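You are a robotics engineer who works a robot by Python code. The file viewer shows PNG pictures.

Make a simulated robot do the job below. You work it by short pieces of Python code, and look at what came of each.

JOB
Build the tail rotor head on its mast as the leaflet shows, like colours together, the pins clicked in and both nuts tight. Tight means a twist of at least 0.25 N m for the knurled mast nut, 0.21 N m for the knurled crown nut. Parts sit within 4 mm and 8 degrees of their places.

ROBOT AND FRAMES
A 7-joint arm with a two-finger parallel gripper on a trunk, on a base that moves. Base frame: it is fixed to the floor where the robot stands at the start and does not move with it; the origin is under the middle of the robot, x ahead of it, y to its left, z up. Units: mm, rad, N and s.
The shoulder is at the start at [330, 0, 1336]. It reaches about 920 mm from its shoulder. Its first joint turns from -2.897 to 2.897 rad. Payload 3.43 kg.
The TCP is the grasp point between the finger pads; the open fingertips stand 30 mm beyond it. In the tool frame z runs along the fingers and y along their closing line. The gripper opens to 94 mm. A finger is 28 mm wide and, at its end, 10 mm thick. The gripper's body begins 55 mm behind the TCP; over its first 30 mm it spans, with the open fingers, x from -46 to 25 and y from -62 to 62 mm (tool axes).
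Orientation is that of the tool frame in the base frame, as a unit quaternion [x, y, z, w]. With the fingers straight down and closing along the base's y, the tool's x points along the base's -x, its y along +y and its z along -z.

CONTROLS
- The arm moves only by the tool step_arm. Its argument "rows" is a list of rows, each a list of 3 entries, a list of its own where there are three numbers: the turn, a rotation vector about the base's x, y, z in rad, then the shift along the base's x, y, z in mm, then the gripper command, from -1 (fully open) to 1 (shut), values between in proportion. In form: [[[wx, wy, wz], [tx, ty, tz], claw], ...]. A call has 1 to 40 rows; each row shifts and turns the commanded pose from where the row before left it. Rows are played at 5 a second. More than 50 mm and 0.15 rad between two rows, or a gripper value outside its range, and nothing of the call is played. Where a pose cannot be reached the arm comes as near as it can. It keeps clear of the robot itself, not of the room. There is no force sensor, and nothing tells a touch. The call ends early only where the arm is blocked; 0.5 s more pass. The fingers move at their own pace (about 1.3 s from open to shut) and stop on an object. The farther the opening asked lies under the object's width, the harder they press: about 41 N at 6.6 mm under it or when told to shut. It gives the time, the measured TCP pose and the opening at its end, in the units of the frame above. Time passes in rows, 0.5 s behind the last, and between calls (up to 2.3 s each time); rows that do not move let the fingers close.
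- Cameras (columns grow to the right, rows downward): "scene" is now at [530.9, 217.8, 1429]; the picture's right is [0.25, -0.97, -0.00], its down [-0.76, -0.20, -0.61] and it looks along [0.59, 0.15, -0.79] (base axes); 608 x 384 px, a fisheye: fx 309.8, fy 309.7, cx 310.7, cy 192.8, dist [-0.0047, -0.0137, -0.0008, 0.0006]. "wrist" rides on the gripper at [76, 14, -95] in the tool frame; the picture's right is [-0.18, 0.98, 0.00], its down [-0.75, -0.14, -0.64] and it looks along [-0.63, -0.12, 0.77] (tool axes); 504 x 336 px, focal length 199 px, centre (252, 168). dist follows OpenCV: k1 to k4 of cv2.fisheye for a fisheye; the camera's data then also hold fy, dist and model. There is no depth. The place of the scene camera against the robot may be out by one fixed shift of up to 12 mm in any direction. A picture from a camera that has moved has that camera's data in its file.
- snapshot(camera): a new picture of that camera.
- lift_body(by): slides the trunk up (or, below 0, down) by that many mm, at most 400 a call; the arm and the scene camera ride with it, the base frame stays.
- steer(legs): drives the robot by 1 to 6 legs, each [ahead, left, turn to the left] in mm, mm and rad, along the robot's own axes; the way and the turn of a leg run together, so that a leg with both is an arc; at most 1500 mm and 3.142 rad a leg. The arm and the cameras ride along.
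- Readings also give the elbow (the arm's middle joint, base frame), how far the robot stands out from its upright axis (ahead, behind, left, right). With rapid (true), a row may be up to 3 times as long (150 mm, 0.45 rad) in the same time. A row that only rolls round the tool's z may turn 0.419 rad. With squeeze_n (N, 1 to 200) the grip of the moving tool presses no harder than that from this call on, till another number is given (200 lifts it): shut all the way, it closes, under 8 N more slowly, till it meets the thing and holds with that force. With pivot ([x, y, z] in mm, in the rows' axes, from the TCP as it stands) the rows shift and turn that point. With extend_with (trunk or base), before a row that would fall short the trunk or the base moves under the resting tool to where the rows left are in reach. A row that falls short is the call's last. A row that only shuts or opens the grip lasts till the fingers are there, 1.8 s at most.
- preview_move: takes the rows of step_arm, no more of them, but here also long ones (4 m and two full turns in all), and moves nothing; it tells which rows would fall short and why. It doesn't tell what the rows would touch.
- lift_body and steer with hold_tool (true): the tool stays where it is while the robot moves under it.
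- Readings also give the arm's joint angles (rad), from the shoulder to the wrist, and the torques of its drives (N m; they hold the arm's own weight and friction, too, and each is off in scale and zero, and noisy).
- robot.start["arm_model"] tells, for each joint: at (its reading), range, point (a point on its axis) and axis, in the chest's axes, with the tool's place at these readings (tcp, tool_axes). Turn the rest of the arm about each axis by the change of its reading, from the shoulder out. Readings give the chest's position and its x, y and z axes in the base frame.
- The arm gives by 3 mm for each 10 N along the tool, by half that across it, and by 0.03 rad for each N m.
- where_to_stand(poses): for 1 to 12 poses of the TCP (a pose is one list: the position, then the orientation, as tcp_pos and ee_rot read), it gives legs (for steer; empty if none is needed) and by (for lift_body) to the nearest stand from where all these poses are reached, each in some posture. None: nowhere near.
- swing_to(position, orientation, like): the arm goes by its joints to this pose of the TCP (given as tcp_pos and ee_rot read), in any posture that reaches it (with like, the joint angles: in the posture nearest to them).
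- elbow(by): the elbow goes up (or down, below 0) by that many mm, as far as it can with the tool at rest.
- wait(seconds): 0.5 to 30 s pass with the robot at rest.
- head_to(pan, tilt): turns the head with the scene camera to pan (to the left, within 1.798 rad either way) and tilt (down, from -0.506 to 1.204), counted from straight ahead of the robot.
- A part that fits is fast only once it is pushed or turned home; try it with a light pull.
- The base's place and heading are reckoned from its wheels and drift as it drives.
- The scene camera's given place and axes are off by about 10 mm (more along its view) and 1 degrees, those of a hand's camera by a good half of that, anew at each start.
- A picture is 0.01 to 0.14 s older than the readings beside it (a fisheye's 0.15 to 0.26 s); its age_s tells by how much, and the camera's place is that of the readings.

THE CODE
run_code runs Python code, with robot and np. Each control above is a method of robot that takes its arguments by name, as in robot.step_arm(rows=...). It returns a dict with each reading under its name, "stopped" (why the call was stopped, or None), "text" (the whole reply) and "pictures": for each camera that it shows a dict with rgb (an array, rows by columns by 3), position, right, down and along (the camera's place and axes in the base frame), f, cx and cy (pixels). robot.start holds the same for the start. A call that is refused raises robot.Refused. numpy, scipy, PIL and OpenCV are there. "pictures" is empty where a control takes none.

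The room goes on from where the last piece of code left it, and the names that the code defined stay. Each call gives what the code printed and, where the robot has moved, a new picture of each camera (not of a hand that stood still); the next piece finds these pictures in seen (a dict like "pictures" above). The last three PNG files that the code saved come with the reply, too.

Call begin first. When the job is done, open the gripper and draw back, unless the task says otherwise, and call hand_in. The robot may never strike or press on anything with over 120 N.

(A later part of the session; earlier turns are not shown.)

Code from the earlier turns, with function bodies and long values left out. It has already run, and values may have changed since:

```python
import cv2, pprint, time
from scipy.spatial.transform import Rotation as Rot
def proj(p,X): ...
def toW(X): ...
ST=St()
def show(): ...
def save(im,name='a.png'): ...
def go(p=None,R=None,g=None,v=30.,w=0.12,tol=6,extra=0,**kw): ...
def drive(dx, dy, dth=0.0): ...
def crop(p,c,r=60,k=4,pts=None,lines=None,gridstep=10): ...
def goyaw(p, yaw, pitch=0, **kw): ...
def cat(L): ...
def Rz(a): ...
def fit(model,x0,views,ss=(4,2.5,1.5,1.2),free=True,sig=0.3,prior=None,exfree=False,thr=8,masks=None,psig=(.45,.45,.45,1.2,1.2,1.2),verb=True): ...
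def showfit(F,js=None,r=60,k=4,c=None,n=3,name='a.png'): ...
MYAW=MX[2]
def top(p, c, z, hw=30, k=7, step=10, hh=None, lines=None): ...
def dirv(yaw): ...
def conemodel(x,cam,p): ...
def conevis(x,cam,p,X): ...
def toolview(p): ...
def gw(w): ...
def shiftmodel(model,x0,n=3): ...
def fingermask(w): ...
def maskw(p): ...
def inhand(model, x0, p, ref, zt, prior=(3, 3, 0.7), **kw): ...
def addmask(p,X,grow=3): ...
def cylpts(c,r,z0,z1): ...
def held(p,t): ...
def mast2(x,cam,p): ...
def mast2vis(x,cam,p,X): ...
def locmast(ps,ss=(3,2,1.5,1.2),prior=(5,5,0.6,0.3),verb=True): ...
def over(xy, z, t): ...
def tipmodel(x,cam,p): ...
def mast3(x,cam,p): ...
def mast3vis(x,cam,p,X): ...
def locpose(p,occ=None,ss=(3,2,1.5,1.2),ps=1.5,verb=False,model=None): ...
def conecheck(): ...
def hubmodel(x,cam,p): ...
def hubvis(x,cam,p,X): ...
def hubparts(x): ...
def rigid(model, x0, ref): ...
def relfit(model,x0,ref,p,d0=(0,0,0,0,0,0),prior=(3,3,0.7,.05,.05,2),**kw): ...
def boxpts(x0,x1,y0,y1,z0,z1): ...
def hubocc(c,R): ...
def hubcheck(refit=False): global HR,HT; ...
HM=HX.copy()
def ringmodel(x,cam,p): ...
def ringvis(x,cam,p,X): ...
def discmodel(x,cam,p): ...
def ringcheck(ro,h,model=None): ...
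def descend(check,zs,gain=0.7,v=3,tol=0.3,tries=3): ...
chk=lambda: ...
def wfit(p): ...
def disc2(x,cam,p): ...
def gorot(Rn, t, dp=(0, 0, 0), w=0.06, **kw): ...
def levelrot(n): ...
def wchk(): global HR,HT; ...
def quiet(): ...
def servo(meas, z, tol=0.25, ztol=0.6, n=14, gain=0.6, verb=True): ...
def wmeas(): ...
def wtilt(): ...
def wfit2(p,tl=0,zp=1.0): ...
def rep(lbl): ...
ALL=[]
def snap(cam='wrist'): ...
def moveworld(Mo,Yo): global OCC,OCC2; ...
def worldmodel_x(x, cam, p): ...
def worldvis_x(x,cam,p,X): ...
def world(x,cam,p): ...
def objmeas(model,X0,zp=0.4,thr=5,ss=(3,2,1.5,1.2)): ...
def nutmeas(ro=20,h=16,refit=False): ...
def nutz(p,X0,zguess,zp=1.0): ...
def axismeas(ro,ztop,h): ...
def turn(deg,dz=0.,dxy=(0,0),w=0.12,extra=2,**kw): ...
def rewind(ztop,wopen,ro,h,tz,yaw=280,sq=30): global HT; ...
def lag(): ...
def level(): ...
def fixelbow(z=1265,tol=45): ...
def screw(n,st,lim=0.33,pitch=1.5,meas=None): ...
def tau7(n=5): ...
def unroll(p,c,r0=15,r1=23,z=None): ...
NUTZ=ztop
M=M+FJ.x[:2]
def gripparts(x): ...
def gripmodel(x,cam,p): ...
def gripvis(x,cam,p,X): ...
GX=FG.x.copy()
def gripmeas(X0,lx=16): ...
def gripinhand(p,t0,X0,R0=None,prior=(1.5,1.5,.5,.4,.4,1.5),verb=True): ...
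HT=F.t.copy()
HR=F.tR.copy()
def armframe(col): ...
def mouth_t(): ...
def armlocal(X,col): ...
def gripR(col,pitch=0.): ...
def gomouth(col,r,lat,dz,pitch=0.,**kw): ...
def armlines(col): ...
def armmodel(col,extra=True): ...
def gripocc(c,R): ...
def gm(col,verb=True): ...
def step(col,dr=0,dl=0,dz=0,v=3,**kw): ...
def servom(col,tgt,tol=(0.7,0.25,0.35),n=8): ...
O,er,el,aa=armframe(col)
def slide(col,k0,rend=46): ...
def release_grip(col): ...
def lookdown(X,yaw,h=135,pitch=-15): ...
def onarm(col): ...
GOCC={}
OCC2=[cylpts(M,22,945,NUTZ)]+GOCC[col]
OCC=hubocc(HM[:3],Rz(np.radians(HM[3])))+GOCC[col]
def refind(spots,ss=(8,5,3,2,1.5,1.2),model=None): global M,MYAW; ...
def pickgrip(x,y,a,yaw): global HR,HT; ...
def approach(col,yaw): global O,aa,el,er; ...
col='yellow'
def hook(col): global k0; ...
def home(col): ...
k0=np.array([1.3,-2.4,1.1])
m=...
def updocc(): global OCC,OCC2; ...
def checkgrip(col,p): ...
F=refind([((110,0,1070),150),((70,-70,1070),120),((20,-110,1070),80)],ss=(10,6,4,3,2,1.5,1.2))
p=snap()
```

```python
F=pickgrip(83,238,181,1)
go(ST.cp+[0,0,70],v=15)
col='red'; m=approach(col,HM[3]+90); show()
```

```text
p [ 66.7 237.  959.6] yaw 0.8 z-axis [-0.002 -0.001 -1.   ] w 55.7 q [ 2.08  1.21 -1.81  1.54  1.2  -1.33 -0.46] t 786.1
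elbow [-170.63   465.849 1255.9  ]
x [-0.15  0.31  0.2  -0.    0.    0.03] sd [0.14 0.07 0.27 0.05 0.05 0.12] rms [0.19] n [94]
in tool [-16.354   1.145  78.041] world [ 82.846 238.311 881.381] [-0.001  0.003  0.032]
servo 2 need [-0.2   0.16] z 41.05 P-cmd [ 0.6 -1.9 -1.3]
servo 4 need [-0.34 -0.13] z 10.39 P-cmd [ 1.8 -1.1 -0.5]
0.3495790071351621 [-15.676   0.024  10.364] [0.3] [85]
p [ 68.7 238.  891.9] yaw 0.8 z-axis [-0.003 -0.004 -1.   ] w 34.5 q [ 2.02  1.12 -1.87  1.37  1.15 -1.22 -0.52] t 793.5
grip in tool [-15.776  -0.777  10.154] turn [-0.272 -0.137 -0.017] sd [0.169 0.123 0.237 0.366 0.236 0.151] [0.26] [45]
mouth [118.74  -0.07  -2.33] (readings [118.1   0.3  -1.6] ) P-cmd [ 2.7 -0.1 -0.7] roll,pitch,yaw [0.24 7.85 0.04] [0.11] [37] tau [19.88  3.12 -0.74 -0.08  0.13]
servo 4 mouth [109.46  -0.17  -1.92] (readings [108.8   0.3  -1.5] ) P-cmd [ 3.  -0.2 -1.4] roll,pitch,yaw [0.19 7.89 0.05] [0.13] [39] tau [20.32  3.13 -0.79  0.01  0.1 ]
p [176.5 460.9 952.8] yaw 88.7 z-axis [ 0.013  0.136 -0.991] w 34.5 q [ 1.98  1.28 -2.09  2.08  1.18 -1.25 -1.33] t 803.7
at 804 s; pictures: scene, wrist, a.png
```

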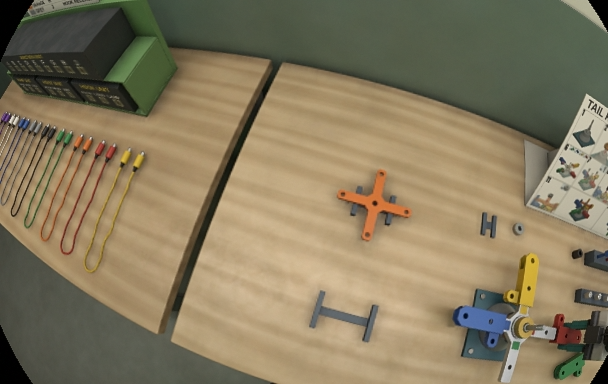

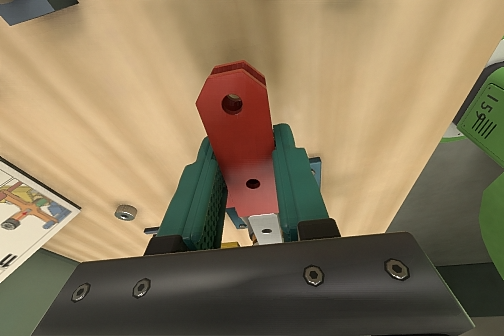

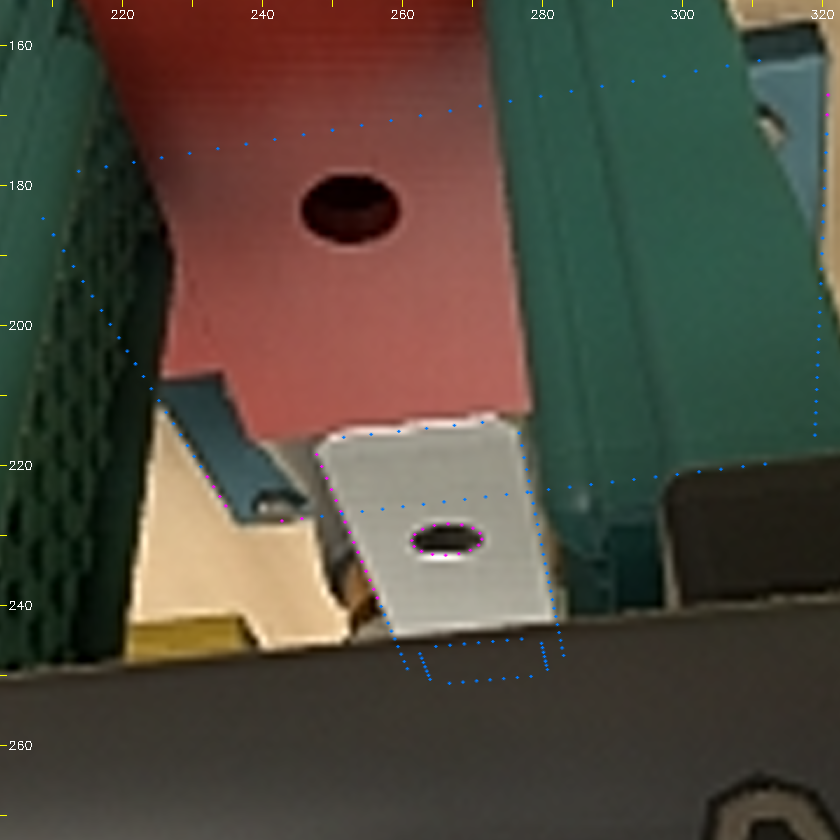

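```python
def hook(col):
    global k0
    m=gm(col,False); k0=ST.k.copy()
    for i in range(9):
        step(col,-1.3,-0.4*m[1] if i<3 else 0,0); m=gm(col)
        if i==1: k0=(k0+ST.k)/2
        if (ST.k[0]-k0[0]>1.3 and m[0]<105.5) or m[0]<101: break
    print('rise')
    for i in range(6):
        if m[0]<101.5: break
        step(col,-0.7 if ST.k[0]-k0[0]<2.2 else 0,0,0.7 if ST.k[2]-k0[2]>-0.9 else 0); m=gm(col)
    return m
def home(col):
    O,er,el,aa=armframe(col)
    gorot(gripR(col,0),mouth_t(),dp=-2*er+[0,0,-0.3],w=0.04); m=gm(col); m=slide(col,k0,rend=50)
    if m[0]>52: raise RuntimeError('stuck')
    kr=[]
    step(col,-4,0,0); gm(col)
    for i in range(8):
        step(col,-1.3,0,0); m=gm(col)
        rr=armlocal(ST.p+ST.R@mouth_t(),col)[0]; rc=armlocal(ST.cp+ST.cR@mouth_t(),col)[0]+k0[0]; print('   by reading',round(rr,1),'by command',round(rc,1))
        if rc<40.3: break
    return m
m=hook(col)
if m[0]<101.5: m=home(col)
```

```text
mouth [108.06   0.37  -1.49] (readings [107.6   0.1  -0.9] ) P-cmd [ 2.9  0.3 -0.9] roll,pitch,yaw [0.3  7.86 0.05] [0.17] [39] tau [20.24  3.3  -0.67  0.06  0.14]
mouth [106.38   0.69  -1.39] (readings [106.7   0.8  -1.8] ) P-cmd [ 2.5  0.8 -0.8] roll,pitch,yaw [0.25 7.86 0.07] [0.11] [41] tau [19.46  2.72 -0.59  0.02  0.  ]
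mouth [104.92   0.44  -1.91] (readings [104.1   1.1  -1.2] ) P-cmd [ 2.4  0.7 -1.4] roll,pitch,yaw [0.28 7.9  0.03] [0.15] [39] tau [20.04  3.43 -0.67  0.    0.13]
mouth [104.68  -0.03  -1.71] (readings [103.7   0.8  -0.5] ) P-cmd [ 3.4  0.3 -1.1] roll,pitch,yaw [0.22 7.86 0.06] [0.15] [37] tau [20.39  3.27 -0.64 -0.15  0.08]
mouth [103.78  -0.33  -0.78] (readings [103.2   0.1   0. ] ) P-cmd [ 3.8 -0.  -0.2] roll,pitch,yaw [ 0.11  7.87 -0.  ] [0.11] [39] tau [18.26  2.23 -0.3  -0.03  0.12]
mouth [103.3   -0.27  -0.84] (readings [102.7  -0.1  -0.3] ) P-cmd [ 4.6  0.1 -0.2] roll,pitch,yaw [0.11 7.81 0.09] [0.12] [38] tau [17.59  4.69  0.05  0.16  0.18]
rise
mouth [100.5    0.16  -0.24] (readings [99.3  0.9  0.4] ) P-cmd [ 2.6  0.5 -0.4] roll,pitch,yaw [0.13 7.9  0.07] [0.13] [37] tau [19.11  3.26 -0.71  0.02  0.14]
mouth [98.66  0.05 -0.53] (readings [97.9 -0.2 -0.4] ) P-cmd [ 2.7  0.4 -0.3] roll,pitch,yaw [ 0.21 -0.15  0.12] [0.09] [34] tau [18.65  3.21 -0.81  0.06  0.03]
mouth [91.02 -0.13 -0.45] (readings [90.5  0.8 -0. ] ) P-cmd [ 3.1  0.3 -0.3] roll,pitch,yaw [ 0.19 -0.06  0.12] [0.15] [36] tau [18.63  3.78 -0.91 -0.06  0.08]
mouth [82.79 -0.17 -0.45] (readings [82.   0.8  0.5] ) P-cmd [ 2.8  0.2 -0.4] roll,pitch,yaw [ 0.24 -0.05  0.11] [0.15] [24] tau [17.89  3.69 -0.66 -0.08  0.1 ]
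mouth [74.6  -0.23 -0.62] (readings [73.7  0.6  0.3] ) P-cmd [ 2.7  0.1 -0.6] roll,pitch,yaw [0.15 0.01 0.09] [0.11] [32] tau [17.37  4.11 -0.71 -0.01  0.14]
mouth [67.62 -0.07 -0.27] (readings [66.9  0.2  0.2] ) P-cmd [ 3.7  0.2 -0.2] roll,pitch,yaw [ 0.09 -0.06  0.06] [0.11] [39] tau [17.54  4.07 -0.82 -0.15  0.1 ]
mouth [58.25  0.05 -0.17] (readings [58.4 -0.1  0.3] ) P-cmd [ 2.3  0.2 -0. ] roll,pitch,yaw [ 0.19 -0.11  0.05] [0.21] [45] tau [18.1   4.4  -0.95 -0.12  0.12]
mouth [50.22  0.05 -0.51] (readings [49.5  0.  -0.2] ) P-cmd [ 2.2  0.2 -0.3] roll,pitch,yaw [ 0.16 -0.15  0.05] [0.1] [37] tau [17.35  4.39 -0.89 -0.1   0.13]
mouth [46.72  0.03 -0.5 ] (readings [46.4  0.4 -0.8] ) P-cmd [ 2.8  0.2 -0.4] roll,pitch,yaw [ 0.15 -0.02 -0.03] [0.11] [36] tau [17.86  4.61 -0.92 -0.15  0.17]
mouth [45.33  0.14 -0.49] (readings [44.8  0.6 -0.5] ) P-cmd [ 2.7  0.4 -0.5] roll,pitch,yaw [0.15 0.08 0.1 ] [0.08] [34] tau [17.86  4.5  -0.78 -0.05  0.14]
   by reading 43.3 by command 45.4
mouth [42.78 -0.23 -0.51] (readings [42.9  0.7 -0.3] ) P-cmd [ 1.5  0.1 -0.5] roll,pitch,yaw [0.17 0.06 0.17] [0.06] [33] tau [18.2   4.14 -1.    0.05  0.14]
   by reading 42.5 by command 44.1
mouth [42.99 -0.1  -0.56] (readings [42.4  0.6 -0.4] ) P-cmd [ 3.   0.2 -0.5] roll,pitch,yaw [0.15 0.04 0.16] [0.04] [33] tau [16.75  4.65 -0.76 -0.1   0.16]
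   by reading 41.9 by command 42.8
mouth [41.66 -0.27 -0.51] (readings [41.7  0.1 -0.1] ) P-cmd [ 3.  -0.  -0.5] roll,pitch,yaw [0.18 0.1  0.13] [0.08] [30] tau [16.14  5.04 -0.62  0.3   0.17]
   by reading 41.4 by command 41.5
mouth [41.6  -0.14 -0.39] (readings [41.7  0.3 -0.1] ) P-cmd [ 4.2  0.  -0.3] roll,pitch,yaw [0.11 0.01 0.  ] [0.09] [30] tau [14.97  6.63 -0.11  0.59  0.13]
   by reading 41.4 by command 40.2
at 818 s; pictures: scene, wrist
```

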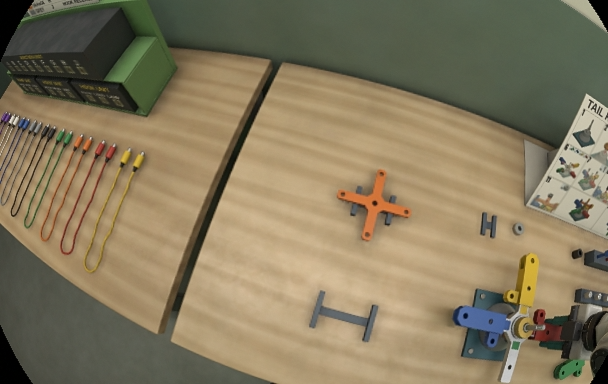

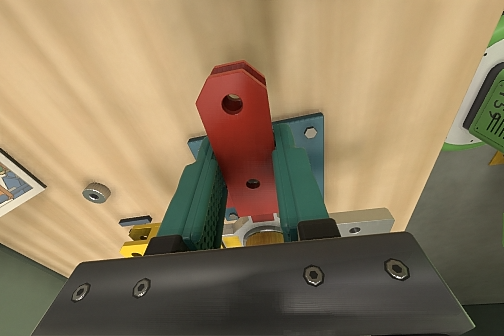

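```python
def letgo(col,back=0.8):
    step(col,back,0,0); go(g=gw(56),extra=3,tol=12); go(ST.cp+[0,0,30]+10*er,v=12,tol=12); go(ST.cp+[0,0,45]+15*er,v=12); level()
    GOCC[col]=[]; updocc(); go(g=-1,extra=3); p=snap(); F=checkgrip(col,p); showfit(F,r=100,k=4)
letgo(col)
goyaw([120,380,1030],0); fixelbow()
F=pickgrip(116,340,113.7,-66.3)
go(ST.cp+[0,0,70],v=15); goyaw([60,340,1030],0); fixelbow(); show()
```

```text
x [] sd [] rms [0.17] n [122]
x [-0.3   0.51 -0.23 -0.12  0.04 -0.09] sd [0.09 0.18 0.25 0.22 0.26 0.13] rms [0.2] n [89]
in tool [-39.107  -0.633  84.484] world [179.068 546.202 950.631] [-0.121  0.035 -0.092]
red [74.899 -0.31  10.923]
p [111.  354.  959.3] yaw -66.0 z-axis [ 0.001  0.004 -1.   ] w 55.5 q [ 2.21  0.94 -1.77  1.92  0.92 -1.62  0.91] t 829.7
elbow [-187.928  526.589 1172.1  ]
x [ 0.47 -1.47 -0.48  0.    0.    0.26] sd [0.08 0.16 0.31 0.05 0.05 0.12] rms [0.15] n [74]
in tool [-16.208  -1.654  78.801] world [116.474 338.527 880.701] [0.004 0.002 0.255]
servo 2 need [ 0.17 -0.24] z 40.33 P-cmd [0.3 0.7 0.3]
servo 2 need [0.11 0.01] z 10.89 P-cmd [ 0.9  0.7 -0.6]
-0.11613049123388919 [-16.074   0.052  10.831] [0.21] [86]
p [109.  354.5 891.6] yaw -66.0 z-axis [ 0.001  0.004 -1.   ] w 34.4 q [ 2.2   0.87 -1.85  1.77  0.84 -1.49  0.85] t 835.7
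grip in tool [-15.961  -0.648  10.244] turn [ 0.117 -0.007  0.137] sd [0.097 0.149 0.198 0.241 0.338 0.133] [0.16] [48]
p [  60.1  340.3 1029.1] yaw 0.0 z-axis [-0.004  0.    -1.   ] w 34.4 q [ 2.3   1.23 -1.8   2.05  1.16 -1.54 -0.19] t 840.8
at 841 s; pictures: scene, wrist, a.png
```

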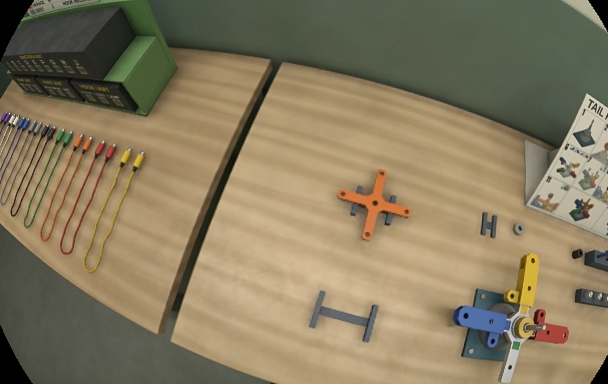

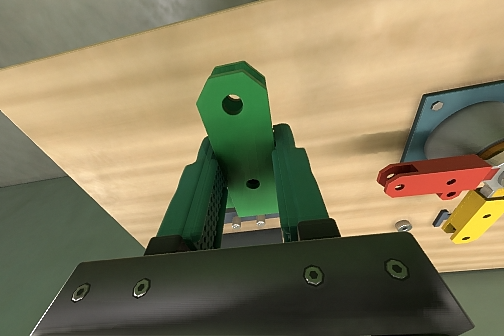

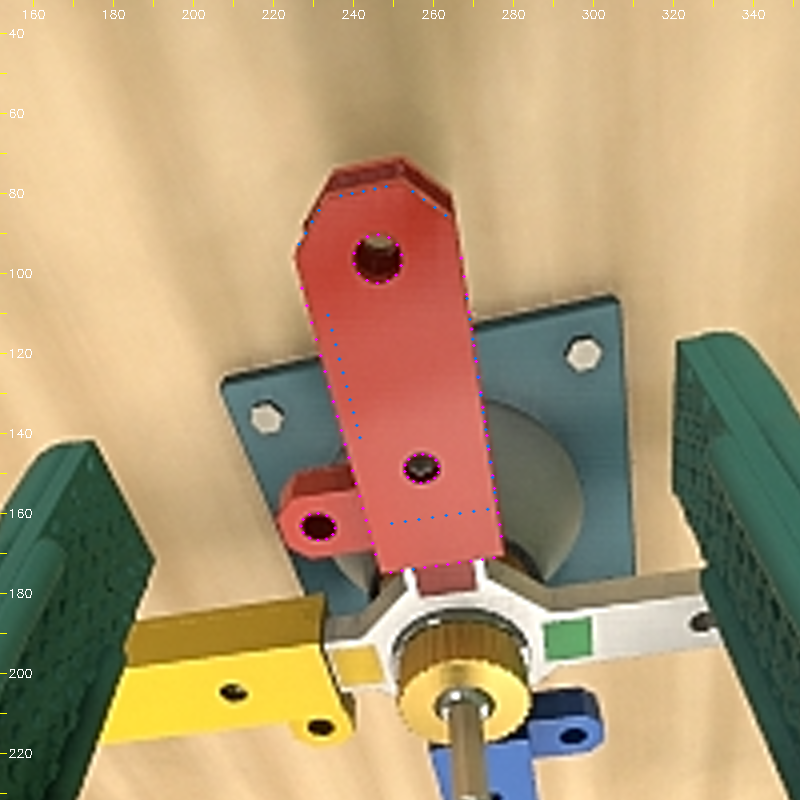

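```python
go([60,330,1060]); drive(0,200); level()
def refind2(ps,ss=(8,5,3,2,1.5,1.2),model=None):
    global M,MYAW
    Mo,Yo=M.copy(),MYAW; model=model or world; c=np.r_[M,0]
    def m(x,cam,p):
        R=Rz(np.radians(x[2])); t=np.array([x[0],x[1],0]); X,T=model([],R.T@(cam-c-t)+c,p)
        return (X-c)@R.T+c+t,T@R.T
    m.vis=lambda x,cam,p,X: model.vis([],cam-[x[0],x[1],0],p,X-[x[0],x[1],0])
    F=fit(m,[0,0,0],ps,ss=ss,prior=[10,10,1]); M=M+F.x[:2]; MYAW+=F.x[2]; moveworld(Mo,Yo); print('M',M,MYAW); return F
ps=[]
for pos,y in [((150,480,1070),0),((200,490,1070),-10),((120,560,1075),-25)]:
    goyaw(pos,y,extra=2); p=snap(); addmask(p,np.vstack(gripocc(held(p,HT),p['R']@HR)),2); ps.append(p)
F=refind2(ps); showfit(F,r=110,k=2,c=[M[0],M[1],930]);
```

```text
base [-368.059  981.742    0.   ] -0.003 shoulder [ -39.816  979.734 1396.2  ]
x [ 0.55 -1.35 -0.05] sd [0.29 0.28 0.08] rms [0.12, 0.14, 0.12] n [146, 72, 133]
M [182.017 620.055] 0.6363254716862017
at 848 s; pictures: scene, wrist, a.png
```

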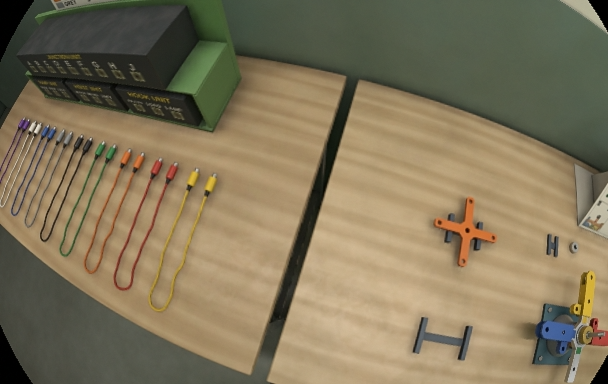

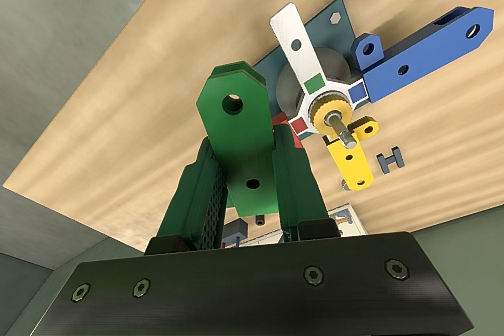

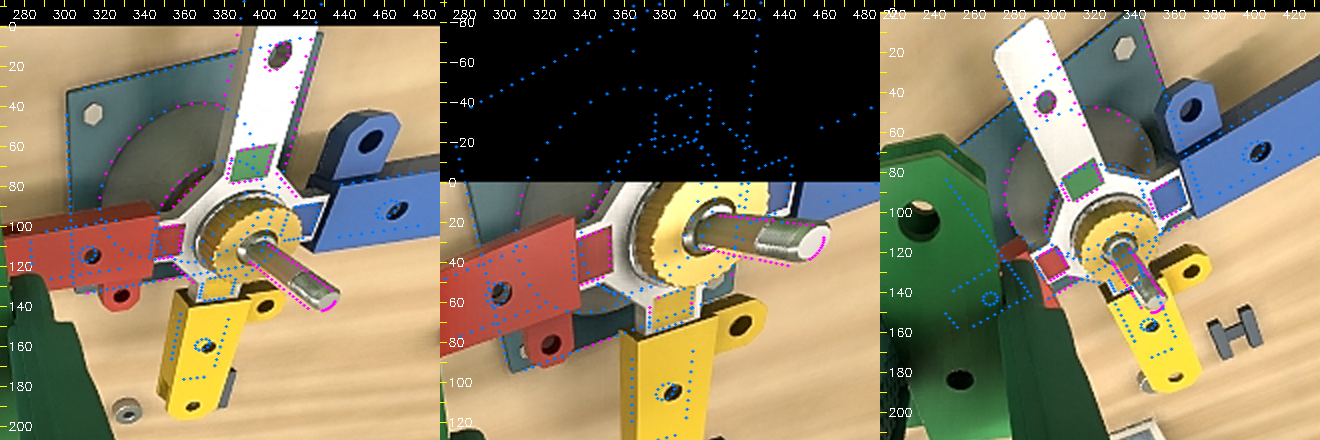

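```python
col='green'; O,er,el,aa=armframe(col)
goyaw(np.r_[(O+180*er)[:2]-[0,30],1050],HM[3]); go(np.r_[(O+180*er)[:2],1000])
m=approach(col,HM[3]); show(); print(toW(ST.r['elbow']))
if abs(m[1])<0.6 and ST.lF.rms[0]<0.3 and abs(m[2]+1.8)<0.9:
    m=hook(col)
    if m[0]<101.5: m=home(col)
```

```text
mouth [117.16  -0.49  -3.38] (readings [116.7   0.6  -2.7] ) P-cmd [ 1.1 -0.5 -1.8] roll,pitch,yaw [-0.    7.95 -0.06] [0.25] [36] tau [16.96  5.44 -0.81  0.03  0.11]
servo 5 mouth [108.57   0.39  -1.7 ] (readings [108.4   2.1  -1.6] ) P-cmd [ 0.3 -0.7 -1.7] roll,pitch,yaw [ 0.04  7.91 -0.05] [0.27] [40] tau [16.7   5.32 -0.85  0.09  0.15]
p [ 22.2 622.7 951.9] yaw -1.3 z-axis [ 0.137 -0.002 -0.991] w 34.4 q [ 2.61  1.1  -2.1   2.21  0.92 -1.35 -0.22] t 856.6
[-299.271  790.566 1211.   ]
mouth [108.11  -0.7   -2.54] (readings [107.9   0.9  -2. ] ) P-cmd [ 1.1 -1.7 -2.5] roll,pitch,yaw [-0.02  7.87 -0.13] [0.24] [40] tau [17.31  5.65 -0.78  0.04  0.13]
mouth [106.79   0.1   -1.57] (readings [106.1   2.4  -0.8] ) P-cmd [ 1.1 -1.1 -1.5] roll,pitch,yaw [ 0.02  7.85 -0.  ] [0.29] [39] tau [16.42  5.44 -0.9   0.04  0.13]
mouth [105.01  -0.19  -1.98] (readings [104.5   0.6  -1.6] ) P-cmd [ 0.6 -1.4 -1.9] roll,pitch,yaw [ 0.02  7.88 -0.02] [0.23] [39] tau [16.8   4.97 -0.92  0.13  0.13]
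mouth [104.67  -0.59  -1.78] (readings [104.2   1.9  -0.8] ) P-cmd [ 1.6 -1.8 -1.7] roll,pitch,yaw [ 0.07  7.83 -0.04] [0.34] [38] tau [16.58  5.48 -0.81  0.36  0.19]
mouth [104.84  -0.46  -1.47] (readings [104.    1.6  -0.3] ) P-cmd [ 3.  -1.6 -1.2] roll,pitch,yaw [-0.1   7.67 -0.02] [0.31] [37] tau [15.37  6.9  -0.93  1.28  0.13]
rise
mouth [104.68  -0.35  -1.48] (readings [104.    1.7  -0.4] ) P-cmd [ 2.8 -1.5 -1.8] roll,pitch,yaw [-0.09  7.54  0.02] [0.27] [37] tau [15.15  6.48 -0.83  1.34  0.17]
mouth [104.27  -0.12  -2.04] (readings [103.8   1.6  -1.5] ) P-cmd [ 3.  -1.2 -2.9] roll,pitch,yaw [-0.08  7.34  0.02] [0.29] [38] tau [14.44  7.95 -0.88  1.88  0.19]
mouth [104.5    0.01  -1.97] (readings [103.9   1.7  -1.4] ) P-cmd [ 3.3 -1.1 -2.8] roll,pitch,yaw [-0.08  7.33  0.03] [0.23] [38] tau [14.39  7.76 -0.87  1.83  0.18]
mouth [104.2   -0.03  -1.63] (readings [103.8   1.7  -1.3] ) P-cmd [ 3.  -1.2 -2.6] roll,pitch,yaw [-0.04  7.43  0.01] [0.37] [38] tau [14.46  7.92 -0.85  1.84  0.16]
mouth [104.16   0.01  -1.52] (readings [103.9   1.8  -1.2] ) P-cmd [ 3.  -1.1 -2.5] roll,pitch,yaw [-0.02  7.45 -0.  ] [0.34] [39] tau [14.    7.95 -0.79  1.79  0.11]
mouth [103.97  -0.    -1.3 ] (readings [103.3   1.2  -0.4] ) P-cmd [ 2.7 -1.1 -2.8] roll,pitch,yaw [-0.1   7.26 -0.01] [0.25] [37] tau [15.04  7.59 -0.86  1.66  0.21]
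at 863 s; pictures: scene, wrist, a.png
```

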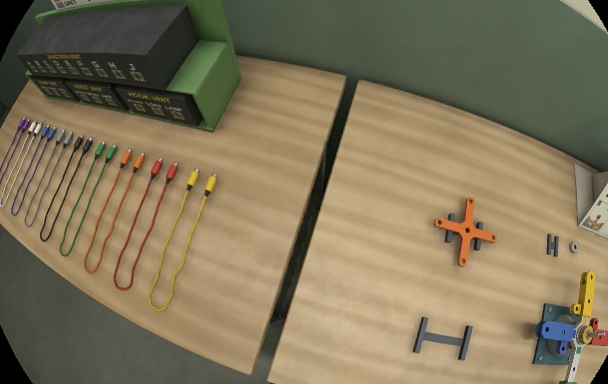

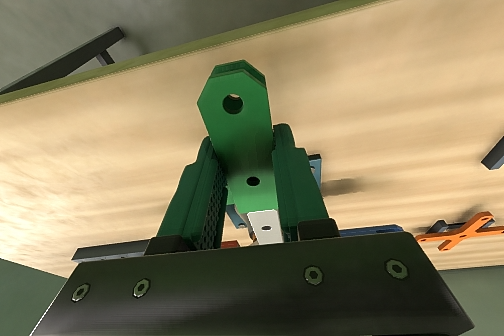

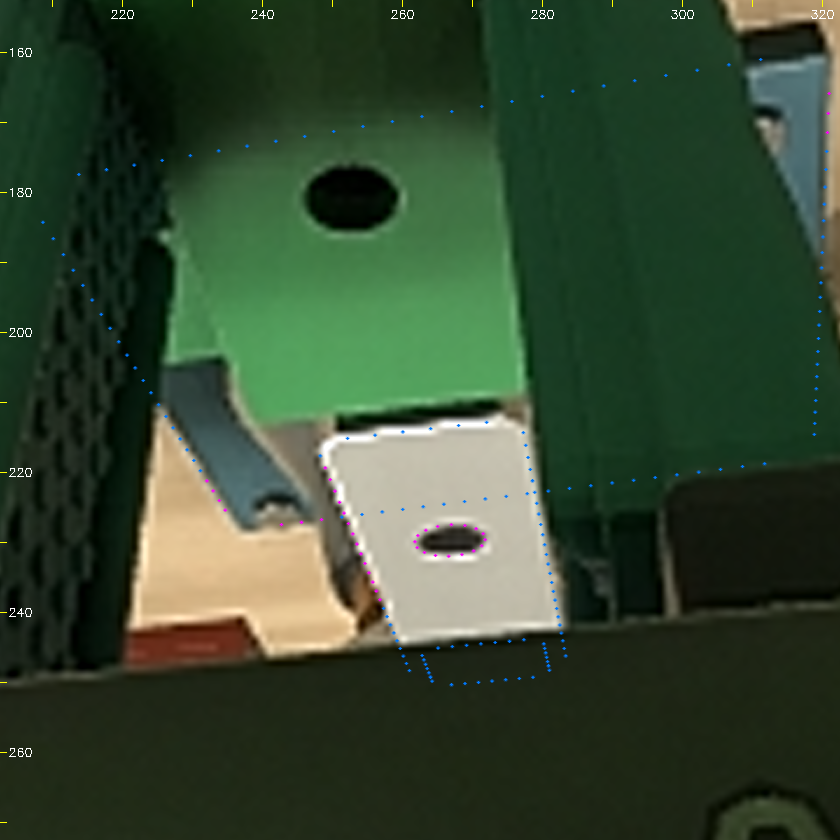

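```python
step(col,8,0,-1); m=gm(col)
for q in ALL[-27:]:
    if q['w']<36:
        print(q['cp'].round(),q['w'],end=' '); F=gripinhand(q,HT,GX,R0=q['R']@HR,prior=(2,2,2,1,3,1.5))
```

```text
mouth [109.75  -0.11  -0.83] (readings [109.6   2.4  -0.2] ) P-cmd [ 0.7 -1.3 -1.9] roll,pitch,yaw [ 0.02  7.87 -0.05] [0.27] [38] tau [17.34  4.46 -0.82  0.12  0.05]
[109. 354. 922.] 34.4 grip in tool [-15.779  -0.597   9.974] turn [-0.054  0.234  0.192] sd [0.097 0.159 0.219 0.385 0.723 0.133] [0.15] [48]
[ 150.  480. 1070.] 34.4 grip in tool [-15.961  -0.648  10.244] turn [ 0.117 -0.007  0.137] sd [2.  2.  2.  1.  3.  1.5] [-1] [0]
[ 200.  490. 1070.] 34.4 grip in tool [-15.961  -0.648  10.244] turn [ 0.117 -0.007  0.137] sd [2.  2.  2.  1.  3.  1.5] [-1] [0]
[ 120.  560. 1075.] 34.4 grip in tool [-15.961  -0.648  10.244] turn [ 0.117 -0.007  0.137] sd [2.  2.  2.  1.  3.  1.5] [-1] [0]
[ 14. 625. 953.] 34.4 grip in tool [-16.089  -0.679  12.771] turn [-0.044  1.253  0.211] sd [0.181 0.113 0.199 0.649 0.231 0.146] [0.13] [47]
[ 14. 625. 953.] 34.4 grip in tool [-16.087  -0.687  12.766] turn [-0.028  1.25   0.226] sd [0.181 0.112 0.199 0.652 0.232 0.146] [0.15] [47]
[ 22. 624. 954.] 34.4 grip in tool [-16.121  -0.827  10.415] turn [ 0.04  -1.369  0.326] sd [0.19  0.171 0.245 0.738 0.266 0.202] [0.17] [37]
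[ 22. 624. 954.] 34.4 grip in tool [-16.136  -0.64   10.801] turn [-0.155 -1.001  0.123] sd [0.188 0.198 0.24  0.786 0.263 0.247] [0.21] [37]
[ 22. 623. 954.] 34.4 grip in tool [-16.128  -0.65   11.038] turn [ 0.009 -0.697  0.149] sd [0.189 0.194 0.248 0.752 0.261 0.246] [0.23] [34]
[ 23. 623. 954.] 34.4 grip in tool [-16.242  -0.585  11.533] turn [-0.291 -0.524 -0.052] sd [0.272 0.185 0.341 0.766 0.355 0.207] [0.24] [36]
[ 22. 623. 954.] 34.4 grip in tool [-16.238  -0.63   11.527] turn [-0.285 -0.52   0.01 ] sd [0.272 0.18  0.341 0.757 0.354 0.205] [0.22] [35]
[ 22. 623. 954.] 34.4 grip in tool [-16.237  -0.6    11.546] turn [-0.305 -0.506 -0.029] sd [0.269 0.188 0.338 0.753 0.351 0.207] [0.21] [36]
[ 22. 623. 954.] 34.4 grip in tool [-16.242  -0.603  11.56 ] turn [-0.341 -0.506 -0.034] sd [0.268 0.185 0.338 0.739 0.348 0.205] [0.22] [36]
[ 22. 623. 954.] 34.4 grip in tool [-16.242  -0.617  11.555] turn [-0.308 -0.51  -0.017] sd [0.27  0.188 0.338 0.752 0.349 0.207] [0.23] [35]
[ 23. 623. 954.] 34.4 grip in tool [-16.13   -0.582  11.286] turn [-0.288 -0.438  0.065] sd [0.19  0.213 0.242 0.783 0.258 0.265] [0.19] [35]
[ 25. 623. 954.] 34.4 grip in tool [-16.142  -0.474  12.026] turn [-0.106  0.24  -0.069] sd [0.188 0.178 0.236 0.77  0.255 0.22 ] [0.28] [45]
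[ 26. 623. 954.] 34.4 grip in tool [-16.09   -0.656  12.766] turn [-0.009  1.223  0.175] sd [0.18  0.121 0.2   0.669 0.239 0.164] [0.14] [47]
[ 27. 623. 954.] 34.4 grip in tool [-16.086  -0.648  12.764] turn [0.028 1.238 0.161] sd [0.18  0.123 0.201 0.7   0.249 0.167] [0.12] [45]
[ 28. 623. 954.] 34.4 grip in tool [-16.098  -0.647  12.771] turn [0.037 1.198 0.158] sd [0.18  0.123 0.202 0.702 0.247 0.167] [0.14] [45]
[ 28. 623. 955.] 34.4 grip in tool [-16.087  -0.643  12.773] turn [0.058 1.229 0.16 ] sd [0.18  0.123 0.203 0.701 0.248 0.166] [0.14] [45]
[ 29. 623. 956.] 34.4 grip in tool [-16.088  -0.653  12.769] turn [0.061 1.218 0.169] sd [0.179 0.124 0.203 0.702 0.244 0.167] [0.19] [46]
[ 29. 623. 956.] 34.4 grip in tool [-16.114  -0.935  10.371] turn [-0.029 -1.371  0.475] sd [0.195 0.166 0.349 0.901 0.368 0.199] [0.23] [31]
[ 29. 623. 956.] 34.4 grip in tool [-16.067  -0.638  12.829] turn [-0.083  1.44   0.17 ] sd [0.18  0.116 0.202 0.722 0.251 0.152] [0.14] [45]
[ 29. 623. 956.] 34.4 grip in tool [-16.057  -0.626  12.825] turn [-0.112  1.455  0.161] sd [0.181 0.118 0.203 0.732 0.254 0.154] [0.13] [45]
[ 29. 623. 956.] 34.4 grip in tool [-16.051  -0.638  12.82 ] turn [-0.089  1.481  0.175] sd [0.181 0.118 0.205 0.732 0.257 0.154] [0.19] [46]
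[ 21. 623. 955.] 34.4 grip in tool [-16.137  -0.632  11.737] turn [ 0.11  -0.019  0.114] sd [0.188 0.168 0.237 0.702 0.245 0.203] [0.19] [43]
at 864 s; pictures: scene, wrist
```

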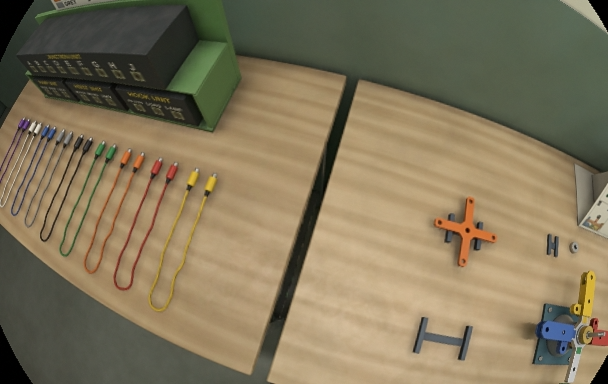

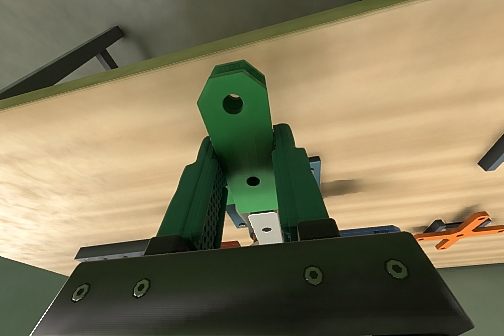

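```python
HT0,HR0=HT.copy(),HR.copy()
for q in ps:
    q2=dict(q); q2.pop('mask'); 
    for dz in (0,2.5):
        F=gripinhand(q2,HT0+[0,0,dz],GX,R0=q['R']@HR0,prior=(2,2,2,1,3,1.5))
p=ST.lp; R0=Rot.from_rotvec(-el*np.radians(1.2)).as_matrix()@p['R']@HR0
F=gripinhand(p,np.array([-16.09,-0.65,12.77]),GX,R0=R0,prior=(1,1,1,.5,1,1))
save(np.hstack([crop(q,(245,140),90,3) for q in (ALL[-27],ps[2],p)]))
```

```text
grip in tool [-15.792  -0.662  10.038] turn [-0.167  0.047  0.165] sd [0.158 0.111 0.225 0.664 0.243 0.14 ] [0.18] [48]
grip in tool [-15.816  -0.666  10.077] turn [-0.163  0.015  0.158] sd [0.161 0.112 0.23  0.655 0.245 0.141] [0.19] [48]
grip in tool [-15.876  -0.652  10.071] turn [-0.612 -0.236  0.054] sd [0.176 0.136 0.261 0.646 0.298 0.147] [0.15] [45]
grip in tool [-15.916  -0.666  10.131] turn [-0.592 -0.277  0.046] sd [0.177 0.136 0.263 0.647 0.297 0.146] [0.15] [45]
grip in tool [-15.848  -0.653  10.082] turn [-0.538 -0.089  0.11 ] sd [0.149 0.159 0.262 0.629 0.394 0.144] [0.14] [45]
grip in tool [-15.884  -0.666  10.141] turn [-0.491 -0.123  0.103] sd [0.15  0.161 0.264 0.629 0.392 0.145] [0.13] [45]
grip in tool [-16.096  -0.68   12.807] turn [0.09  1.296 0.197] sd [0.173 0.121 0.191 0.433 0.22  0.157] [0.11] [46]
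at 864 s; pictures: a.png
```

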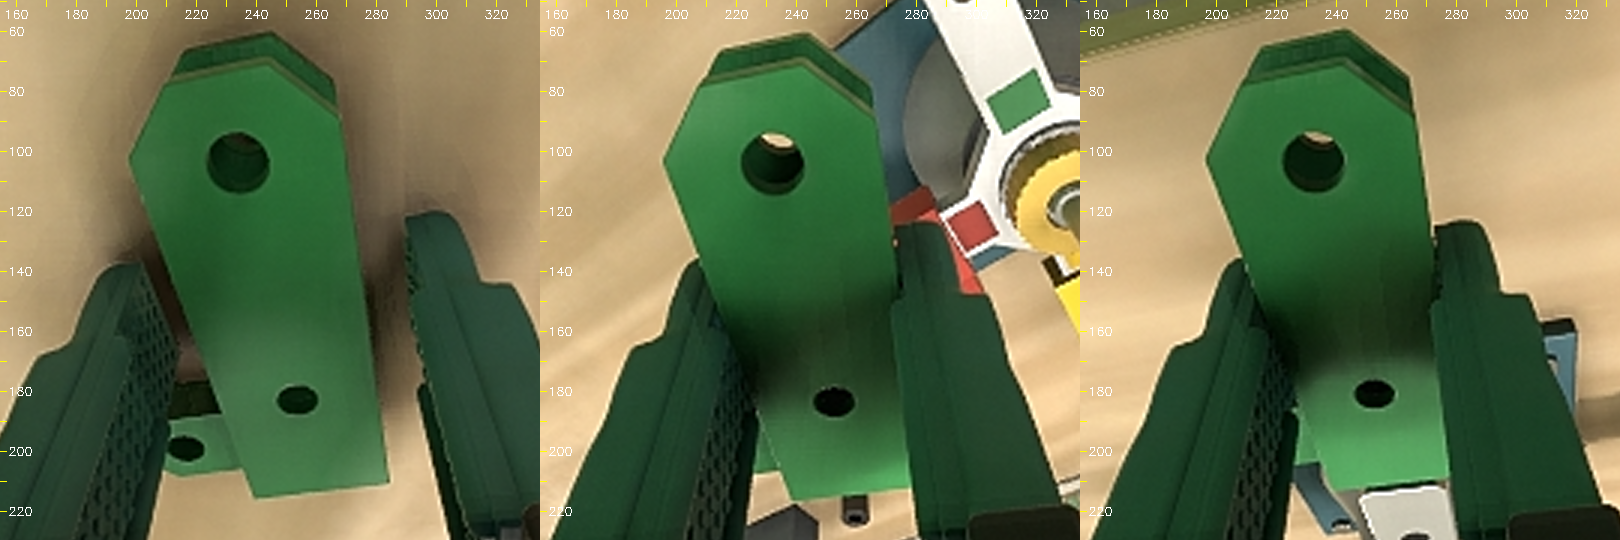

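```python
HT=F.t.copy(); HR=F.tR.copy()
step(col,2,0,0); gorot(gripR(col,-8),mouth_t())
m=servom(col,[109,0,-1.6],tol=(1.0,0.3,0.5),n=7)
F=gripinhand(ST.lp,HT,GX,R0=ST.lp['R']@HR,prior=(1,1,1,.5,1,1))
if abs(m[1])<0.6 and np.linalg.norm(F.t-HT)<0.5:
    m=hook(col)
    if m[0]<101.5: m=home(col)
```

```text
servo 2 mouth [109.11  -0.06  -1.99] (readings [108.6   1.1  -1.4] ) P-cmd [-0.6 -1.2 -2.9] roll,pitch,yaw [-0.03  8.   -0.06] [0.24] [42] tau [17.69  5.87 -0.85  0.13  0.13]
grip in tool [-16.091  -0.667  12.818] turn [0.041 1.34  0.187] sd [0.179 0.123 0.188 0.445 0.227 0.16 ] [0.18] [48]
mouth [108.57   0.61  -0.74] (readings [107.8   2.    0.3] ) P-cmd [ 0.1 -0.5 -1.7] roll,pitch,yaw [-0.1   7.97 -0.02] [0.34] [42] tau [16.58  4.9  -0.91  0.13  0.2 ]
mouth [107.52   0.41  -0.91] (readings [107.    2.9  -0.5] ) P-cmd [ 0.3 -0.5 -1.8] roll,pitch,yaw [-0.04  7.94 -0.01] [0.33] [42] tau [16.36  5.09 -0.97  0.09  0.24]
mouth [106.62   0.28  -1.18] (readings [106.3   2.1  -0.9] ) P-cmd [ 0.7 -0.4 -2.1] roll,pitch,yaw [-0.03  7.92 -0.01] [0.27] [42] tau [16.78  5.96 -0.97  0.13  0.12]
mouth [105.37  -0.16  -1.08] (readings [105.2   1.7  -0.4] ) P-cmd [ 0.8 -0.9 -2. ] roll,pitch,yaw [-0.01  7.95 -0.02] [0.32] [43] tau [16.64  5.49 -0.77  0.18  0.18]
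mouth [103.31  -0.42  -0.93] (readings [103.4   1.2  -0.7] ) P-cmd [ 0.1 -1.1 -1.9] roll,pitch,yaw [-0.    8.   -0.01] [0.28] [46] tau [16.8   5.32 -0.79  0.17  0.02]
mouth [102.82  -0.35  -0.96] (readings [103.1   1.6  -0.8] ) P-cmd [ 0.9 -1.1 -1.9] roll,pitch,yaw [-0.02  7.97 -0.02] [0.31] [47] tau [17.01  4.79 -0.82  0.37  0.02]
mouth [102.29   0.13  -0.23] (readings [102.    1.8   0.3] ) P-cmd [ 1.6 -0.6 -1.1] roll,pitch,yaw [-0.01  7.94 -0.06] [0.24] [49] tau [15.09  5.31 -0.68  0.62  0.1 ]
rise
mouth [100.6   -0.52   0.51] (readings [100.3   0.6   1.2] ) P-cmd [ 0.6 -1.3 -1.1] roll,pitch,yaw [ 0.01  7.93 -0.02] [0.27] [51] tau [16.17  5.32 -0.76  0.07  0.1 ]
mouth [98.25 -0.16  0.07] (readings [98.   1.8  0.3] ) P-cmd [ 0.3 -1.  -1.3] roll,pitch,yaw [ 0.08  0.01 -0.09] [0.34] [38] tau [16.61  5.04 -0.97 -0.1   0.17]
mouth [90.69 -0.02 -0.6 ] (readings [89.6  1.5  0.1] ) P-cmd [ 0.7 -0.9 -1.9] roll,pitch,yaw [ 0.06  0.01 -0.13] [0.27] [37] tau [16.83  4.98 -0.93 -0.1   0.15]
mouth [82.4   0.14 -0.63] (readings [81.6  1.5  0.3] ) P-cmd [ 0.5 -0.8 -2. ] roll,pitch,yaw [ 0.08  0.03 -0.16] [0.17] [37] tau [17.01  4.66 -0.97  0.07  0.15]
mouth [74.88 -0.06  0.06] (readings [74.8  1.   0.7] ) P-cmd [ 0.9 -0.9 -1.3] roll,pitch,yaw [ 0.12  0.01 -0.11] [0.15] [40] tau [16.88  3.93 -0.92 -0.08  0.1 ]
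mouth [66.67 -0.22  0.12] (readings [66.5  1.1  0.8] ) P-cmd [ 0.7 -1.1 -1.2] roll,pitch,yaw [ 0.09 -0.02 -0.1 ] [0.1] [43] tau [16.77  4.65 -0.86 -0.04  0.13]
mouth [59.07  0.52 -0.26] (readings [58.2  1.3  0.3] ) P-cmd [ 1.1 -0.4 -1.6] roll,pitch,yaw [ 0.09 -0.01 -0.1 ] [0.12] [40] tau [17.06  4.82 -0.97 -0.11  0.15]
mouth [51.52  0.25  0.18] (readings [50.5  1.4  1.1] ) P-cmd [ 1.5 -0.6 -1.1] roll,pitch,yaw [ 0.14 -0.07 -0.11] [0.07] [36] tau [17.16  4.65 -0.93  0.08  0.05]
mouth [49.3   0.19 -0.18] (readings [49.1  1.4 -0. ] ) P-cmd [ 0.9 -0.5 -1.5] roll,pitch,yaw [ 0.05  0.02 -0.09] [0.08] [38] tau [16.6   4.02 -0.8   0.    0.16]
mouth [45.79  0.1  -0.09] (readings [45.2  1.7  0. ] ) P-cmd [ 1.4 -0.6 -1.4] roll,pitch,yaw [ 0.1   0.01 -0.08] [0.07] [33] tau [16.91  4.76 -0.9  -0.01  0.05]
mouth [44.3  -0.13 -0.19] (readings [43.8  1.3 -0. ] ) P-cmd [ 1.2 -0.8 -1.5] roll,pitch,yaw [ 0.11 -0.02 -0.1 ] [0.08] [33] tau [16.66  4.29 -0.85  0.12  0.06]
   by reading 43.9 by command 43.0
mouth [42.97  0.03 -0.08] (readings [42.1  1.8  0.5] ) P-cmd [ 1.1 -0.7 -1.4] roll,pitch,yaw [ 0.04 -0.05 -0.15] [0.05] [30] tau [17.47  4.29 -0.93 -0.01  0.18]
   by reading 42.2 by command 41.7
mouth [41.87  0.08  0.24] (readings [40.8  1.9  0.6] ) P-cmd [ 1.3 -0.6 -1.1] roll,pitch,yaw [ 0.07  0.   -0.1 ] [0.09] [28] tau [17.08  4.9  -1.    0.14  0.04]
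   by reading 40.6 by command 40.4
mouth [41.99  0.05  0.03] (readings [40.8  2.   0.3] ) P-cmd [ 2.7 -0.7 -1.2] roll,pitch,yaw [ 0.09 -0.1  -0.14] [0.08] [28] tau [16.71  6.1  -0.85  0.48  0.22]
   by reading 40.6 by command 39.1
at 881 s; pictures: scene, wrist
```

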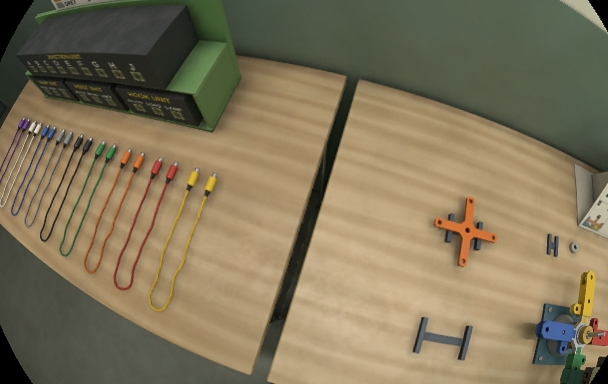

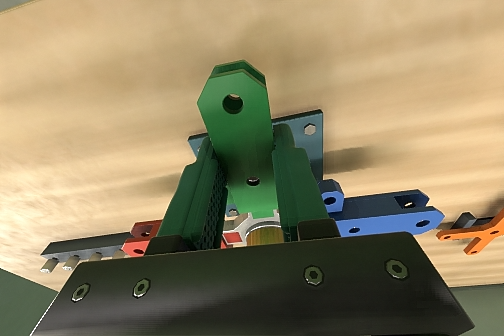

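```python
letgo(col)
go([80,600,1080]); goyaw([220,690,1085],40); fixelbow(); goyaw([320,950,1085],60); fixelbow(); show()
drive(0,-770); level()
go([320,450,1085]); fixelbow()
F=refind([((0,0,1075),45),((0,0,1075),135)],ss=(14,10,6,4,3,2,1.5,1.2)); print(F.d)
```

```text
x [] sd [] rms [0.2] n [99]
x [ 0.39 -0.1  -0.05 -0.06  0.07 -0.09] sd [0.16 0.08 0.24 0.26 0.21 0.13] rms [0.18] n [94]
in tool [-39.911  -1.376  87.736] world [106.752 621.513 950.804] [-0.058  0.073 -0.09 ]
green [75.006  0.088 11.096]
p [ 320.1  948.9 1084.3] yaw 59.9 z-axis [-0.002  0.001 -1.   ] w 93.5 q [ 1.21  1.19 -1.77  2.42  1.18 -1.73  0.18] t 892.9
base [-371.73   214.771    0.   ] -0.008 shoulder [ -39.095  212.862 1397.5  ]
x [0.88 1.34 0.03] sd [0.34 0.34 0.11] rms [0.14, 0.15] n [112, 106]
M [182.899 621.396] 0.6660774004545502
[[ 0.302 -0.199 -0.036 -0.033 -1.421  0.12 ]
 [-0.304  0.196 -0.002  0.835  0.617 -0.123]]
at 907 s; pictures: scene, wrist, a.png
```

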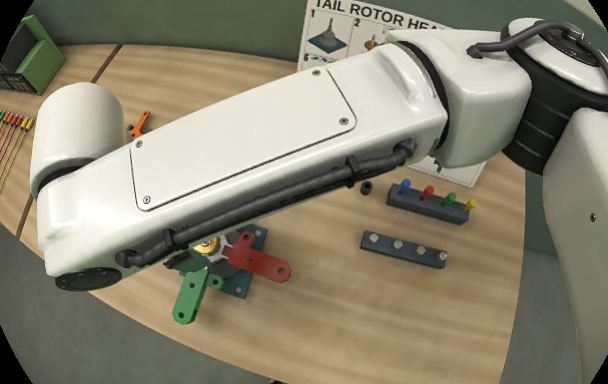

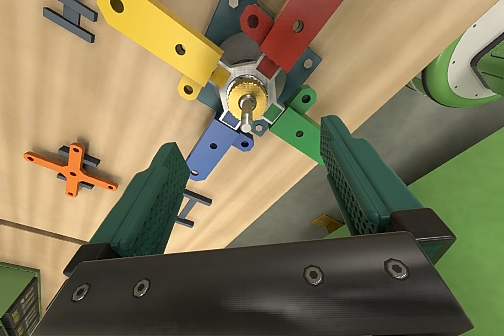

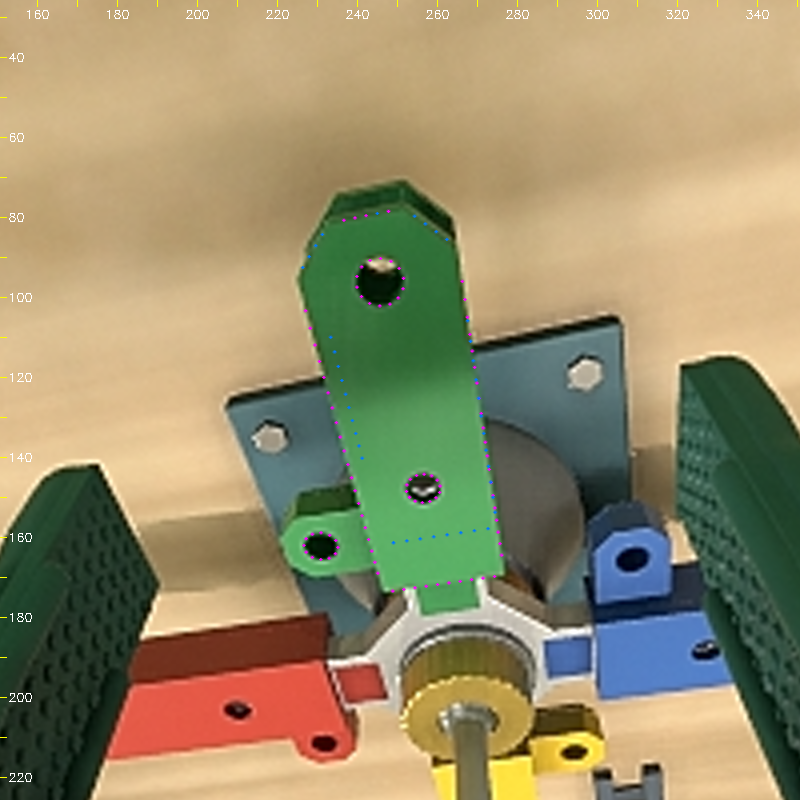

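```python
COLS=['yellow','blue','green','red']
JV=[]
go(np.r_[M,1030],v=15)
for y in (135,180,225,270,90,45,0):
    goyaw(np.r_[M,1030]+(10*dirv(y)),y,extra=2); JV.append(snap())
go(np.r_[M,1075],v=15); fixelbow()
GL=gripparts(np.r_[0,0,0,0,GX[4:]]); GLX,GLT=cat(GL[0]); GLN=GL[1]
def hull_occ(p,X,ok,Hs,margin=2,above=True):
    uv=proj(p,X)
    for H in Hs:
        hull=cv2.convexHull(proj(p,H).astype(np.float32)); zt=H[:,2].max()
        for k in np.where(ok&((X[:,2]<zt-0.5) if above else True))[0]:
            if cv2.pointPolygonTest(hull,(float(uv[k,0]),float(uv[k,1])),True)>-margin: ok[k]=False
    return ok
def gpose(col,g):
    O,er,el,aa=armframe(col); R=Rz(np.radians(aa+g[3]))@Rot.from_rotvec([0,np.radians(g[4]),0]).as_matrix()
    return O+(75+g[0])*er+g[1]*el+[0,0,11.0+g[2]],R
EXTRA=[]   # further occluders on the assembly, as functions of nothing: lists of points relative to M
def asm(gs,dm):
    def m(x,cam,p):
        G,d=(gs(x),dm(x)); X1,T1=mast3([],cam-d,p); Xs=[X1+d]; Ts=[T1]
        for i,c_ in enumerate(COLS):
            c,R=gpose(c_,G[i]); Xs.append(GLX@R.T+c+d); Ts.append(GLT@R.T)
        return np.vstack(Xs),np.vstack(Ts)
    def v(x,cam,p,X):
        G=gs(x); n=len(X)-4*len(GLX); oks=[mast3vis([],cam,p,X[:n])]
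        for i,c_ in enumerate(COLS):
            c,R=gpose(c_,G[i]); Xi=X[n+i*len(GLX):n+(i+1)*len(GLX)]; a=((cam-Xi)*(GLN@R.T)).sum(1); ok=(a<=0); ok[-30:]=False; ok[:103]|=a[:103]>40
            if (R.T@(cam-c))[1]<-40: ok[28:40]=False
            oks.append(hull_occ(p,Xi,ok,[cylpts(M,21,945,NUTZ),cylpts(M,6,960,1019)]+[h['X'] for h in p.get('occ',[])]+[e+np.r_[M,0] for e in EXTRA]))
        ok=np.concatenate(oks)
        ok[:n]=hull_occ(p,X[:n],ok[:n],[e+np.r_[M,0] for e in EXTRA])
        return ok
    m.vis=v; return m
FA=fit(asm(lambda x:x[3:].reshape(4,5),lambda x:x[:3]),np.zeros(23),JV,ss=(3,2,1.5,1.2),prior=[2,2,1]+[1,1,1,1,1]*4,thr=6,exfree=True,verb=False)
print(FA.x[:3],FA.rms,FA.n,FA.ex); print(FA.x[3:].reshape(4,5)); print(FA.sd[3:8]); print(FA.d.round(1))
showfit(FA,[0,4],r=150,k=2,c=[M[0],M[1],950]);
```

```text
[ 0.428  0.007 -0.036] [0.13, 0.19, 0.16, 0.16, 0.13, 0.16, 0.19] [235, 362, 246, 377, 350, 261, 367] [ 0.319  0.158 -0.008 -0.838  0.223 -0.149]
[[ 0.237  0.059 -0.235  0.14   0.001]
 [ 0.232 -0.135 -0.362  0.041  0.002]
 [ 0.107 -0.177 -0.261 -0.047 -0.046]
 [ 0.117 -0.148 -0.225  0.039  0.21 ]]
[0.061 0.073 0.103 0.071 0.094]
[[ 0.3  0.   0.2  0.7  0.   0.6]
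 [-0.1 -0.5  0.2 -0.5 -0.2  0.3]
 [ 0.4  0.4  0.1  0.   0.6  0.4]
 [-0.4  0.1 -0.5 -0.9 -1.  -1. ]
 [-0.7  0.3 -0.5 -0.4  0.5  0.5]
 [ 0.4 -0.4  0.3  0.  -0.4  0.2]
 [ 0.1  0.1  0.2 -1.   0.  -0.7]]
at 927 s; pictures: scene, wrist, a.png
```

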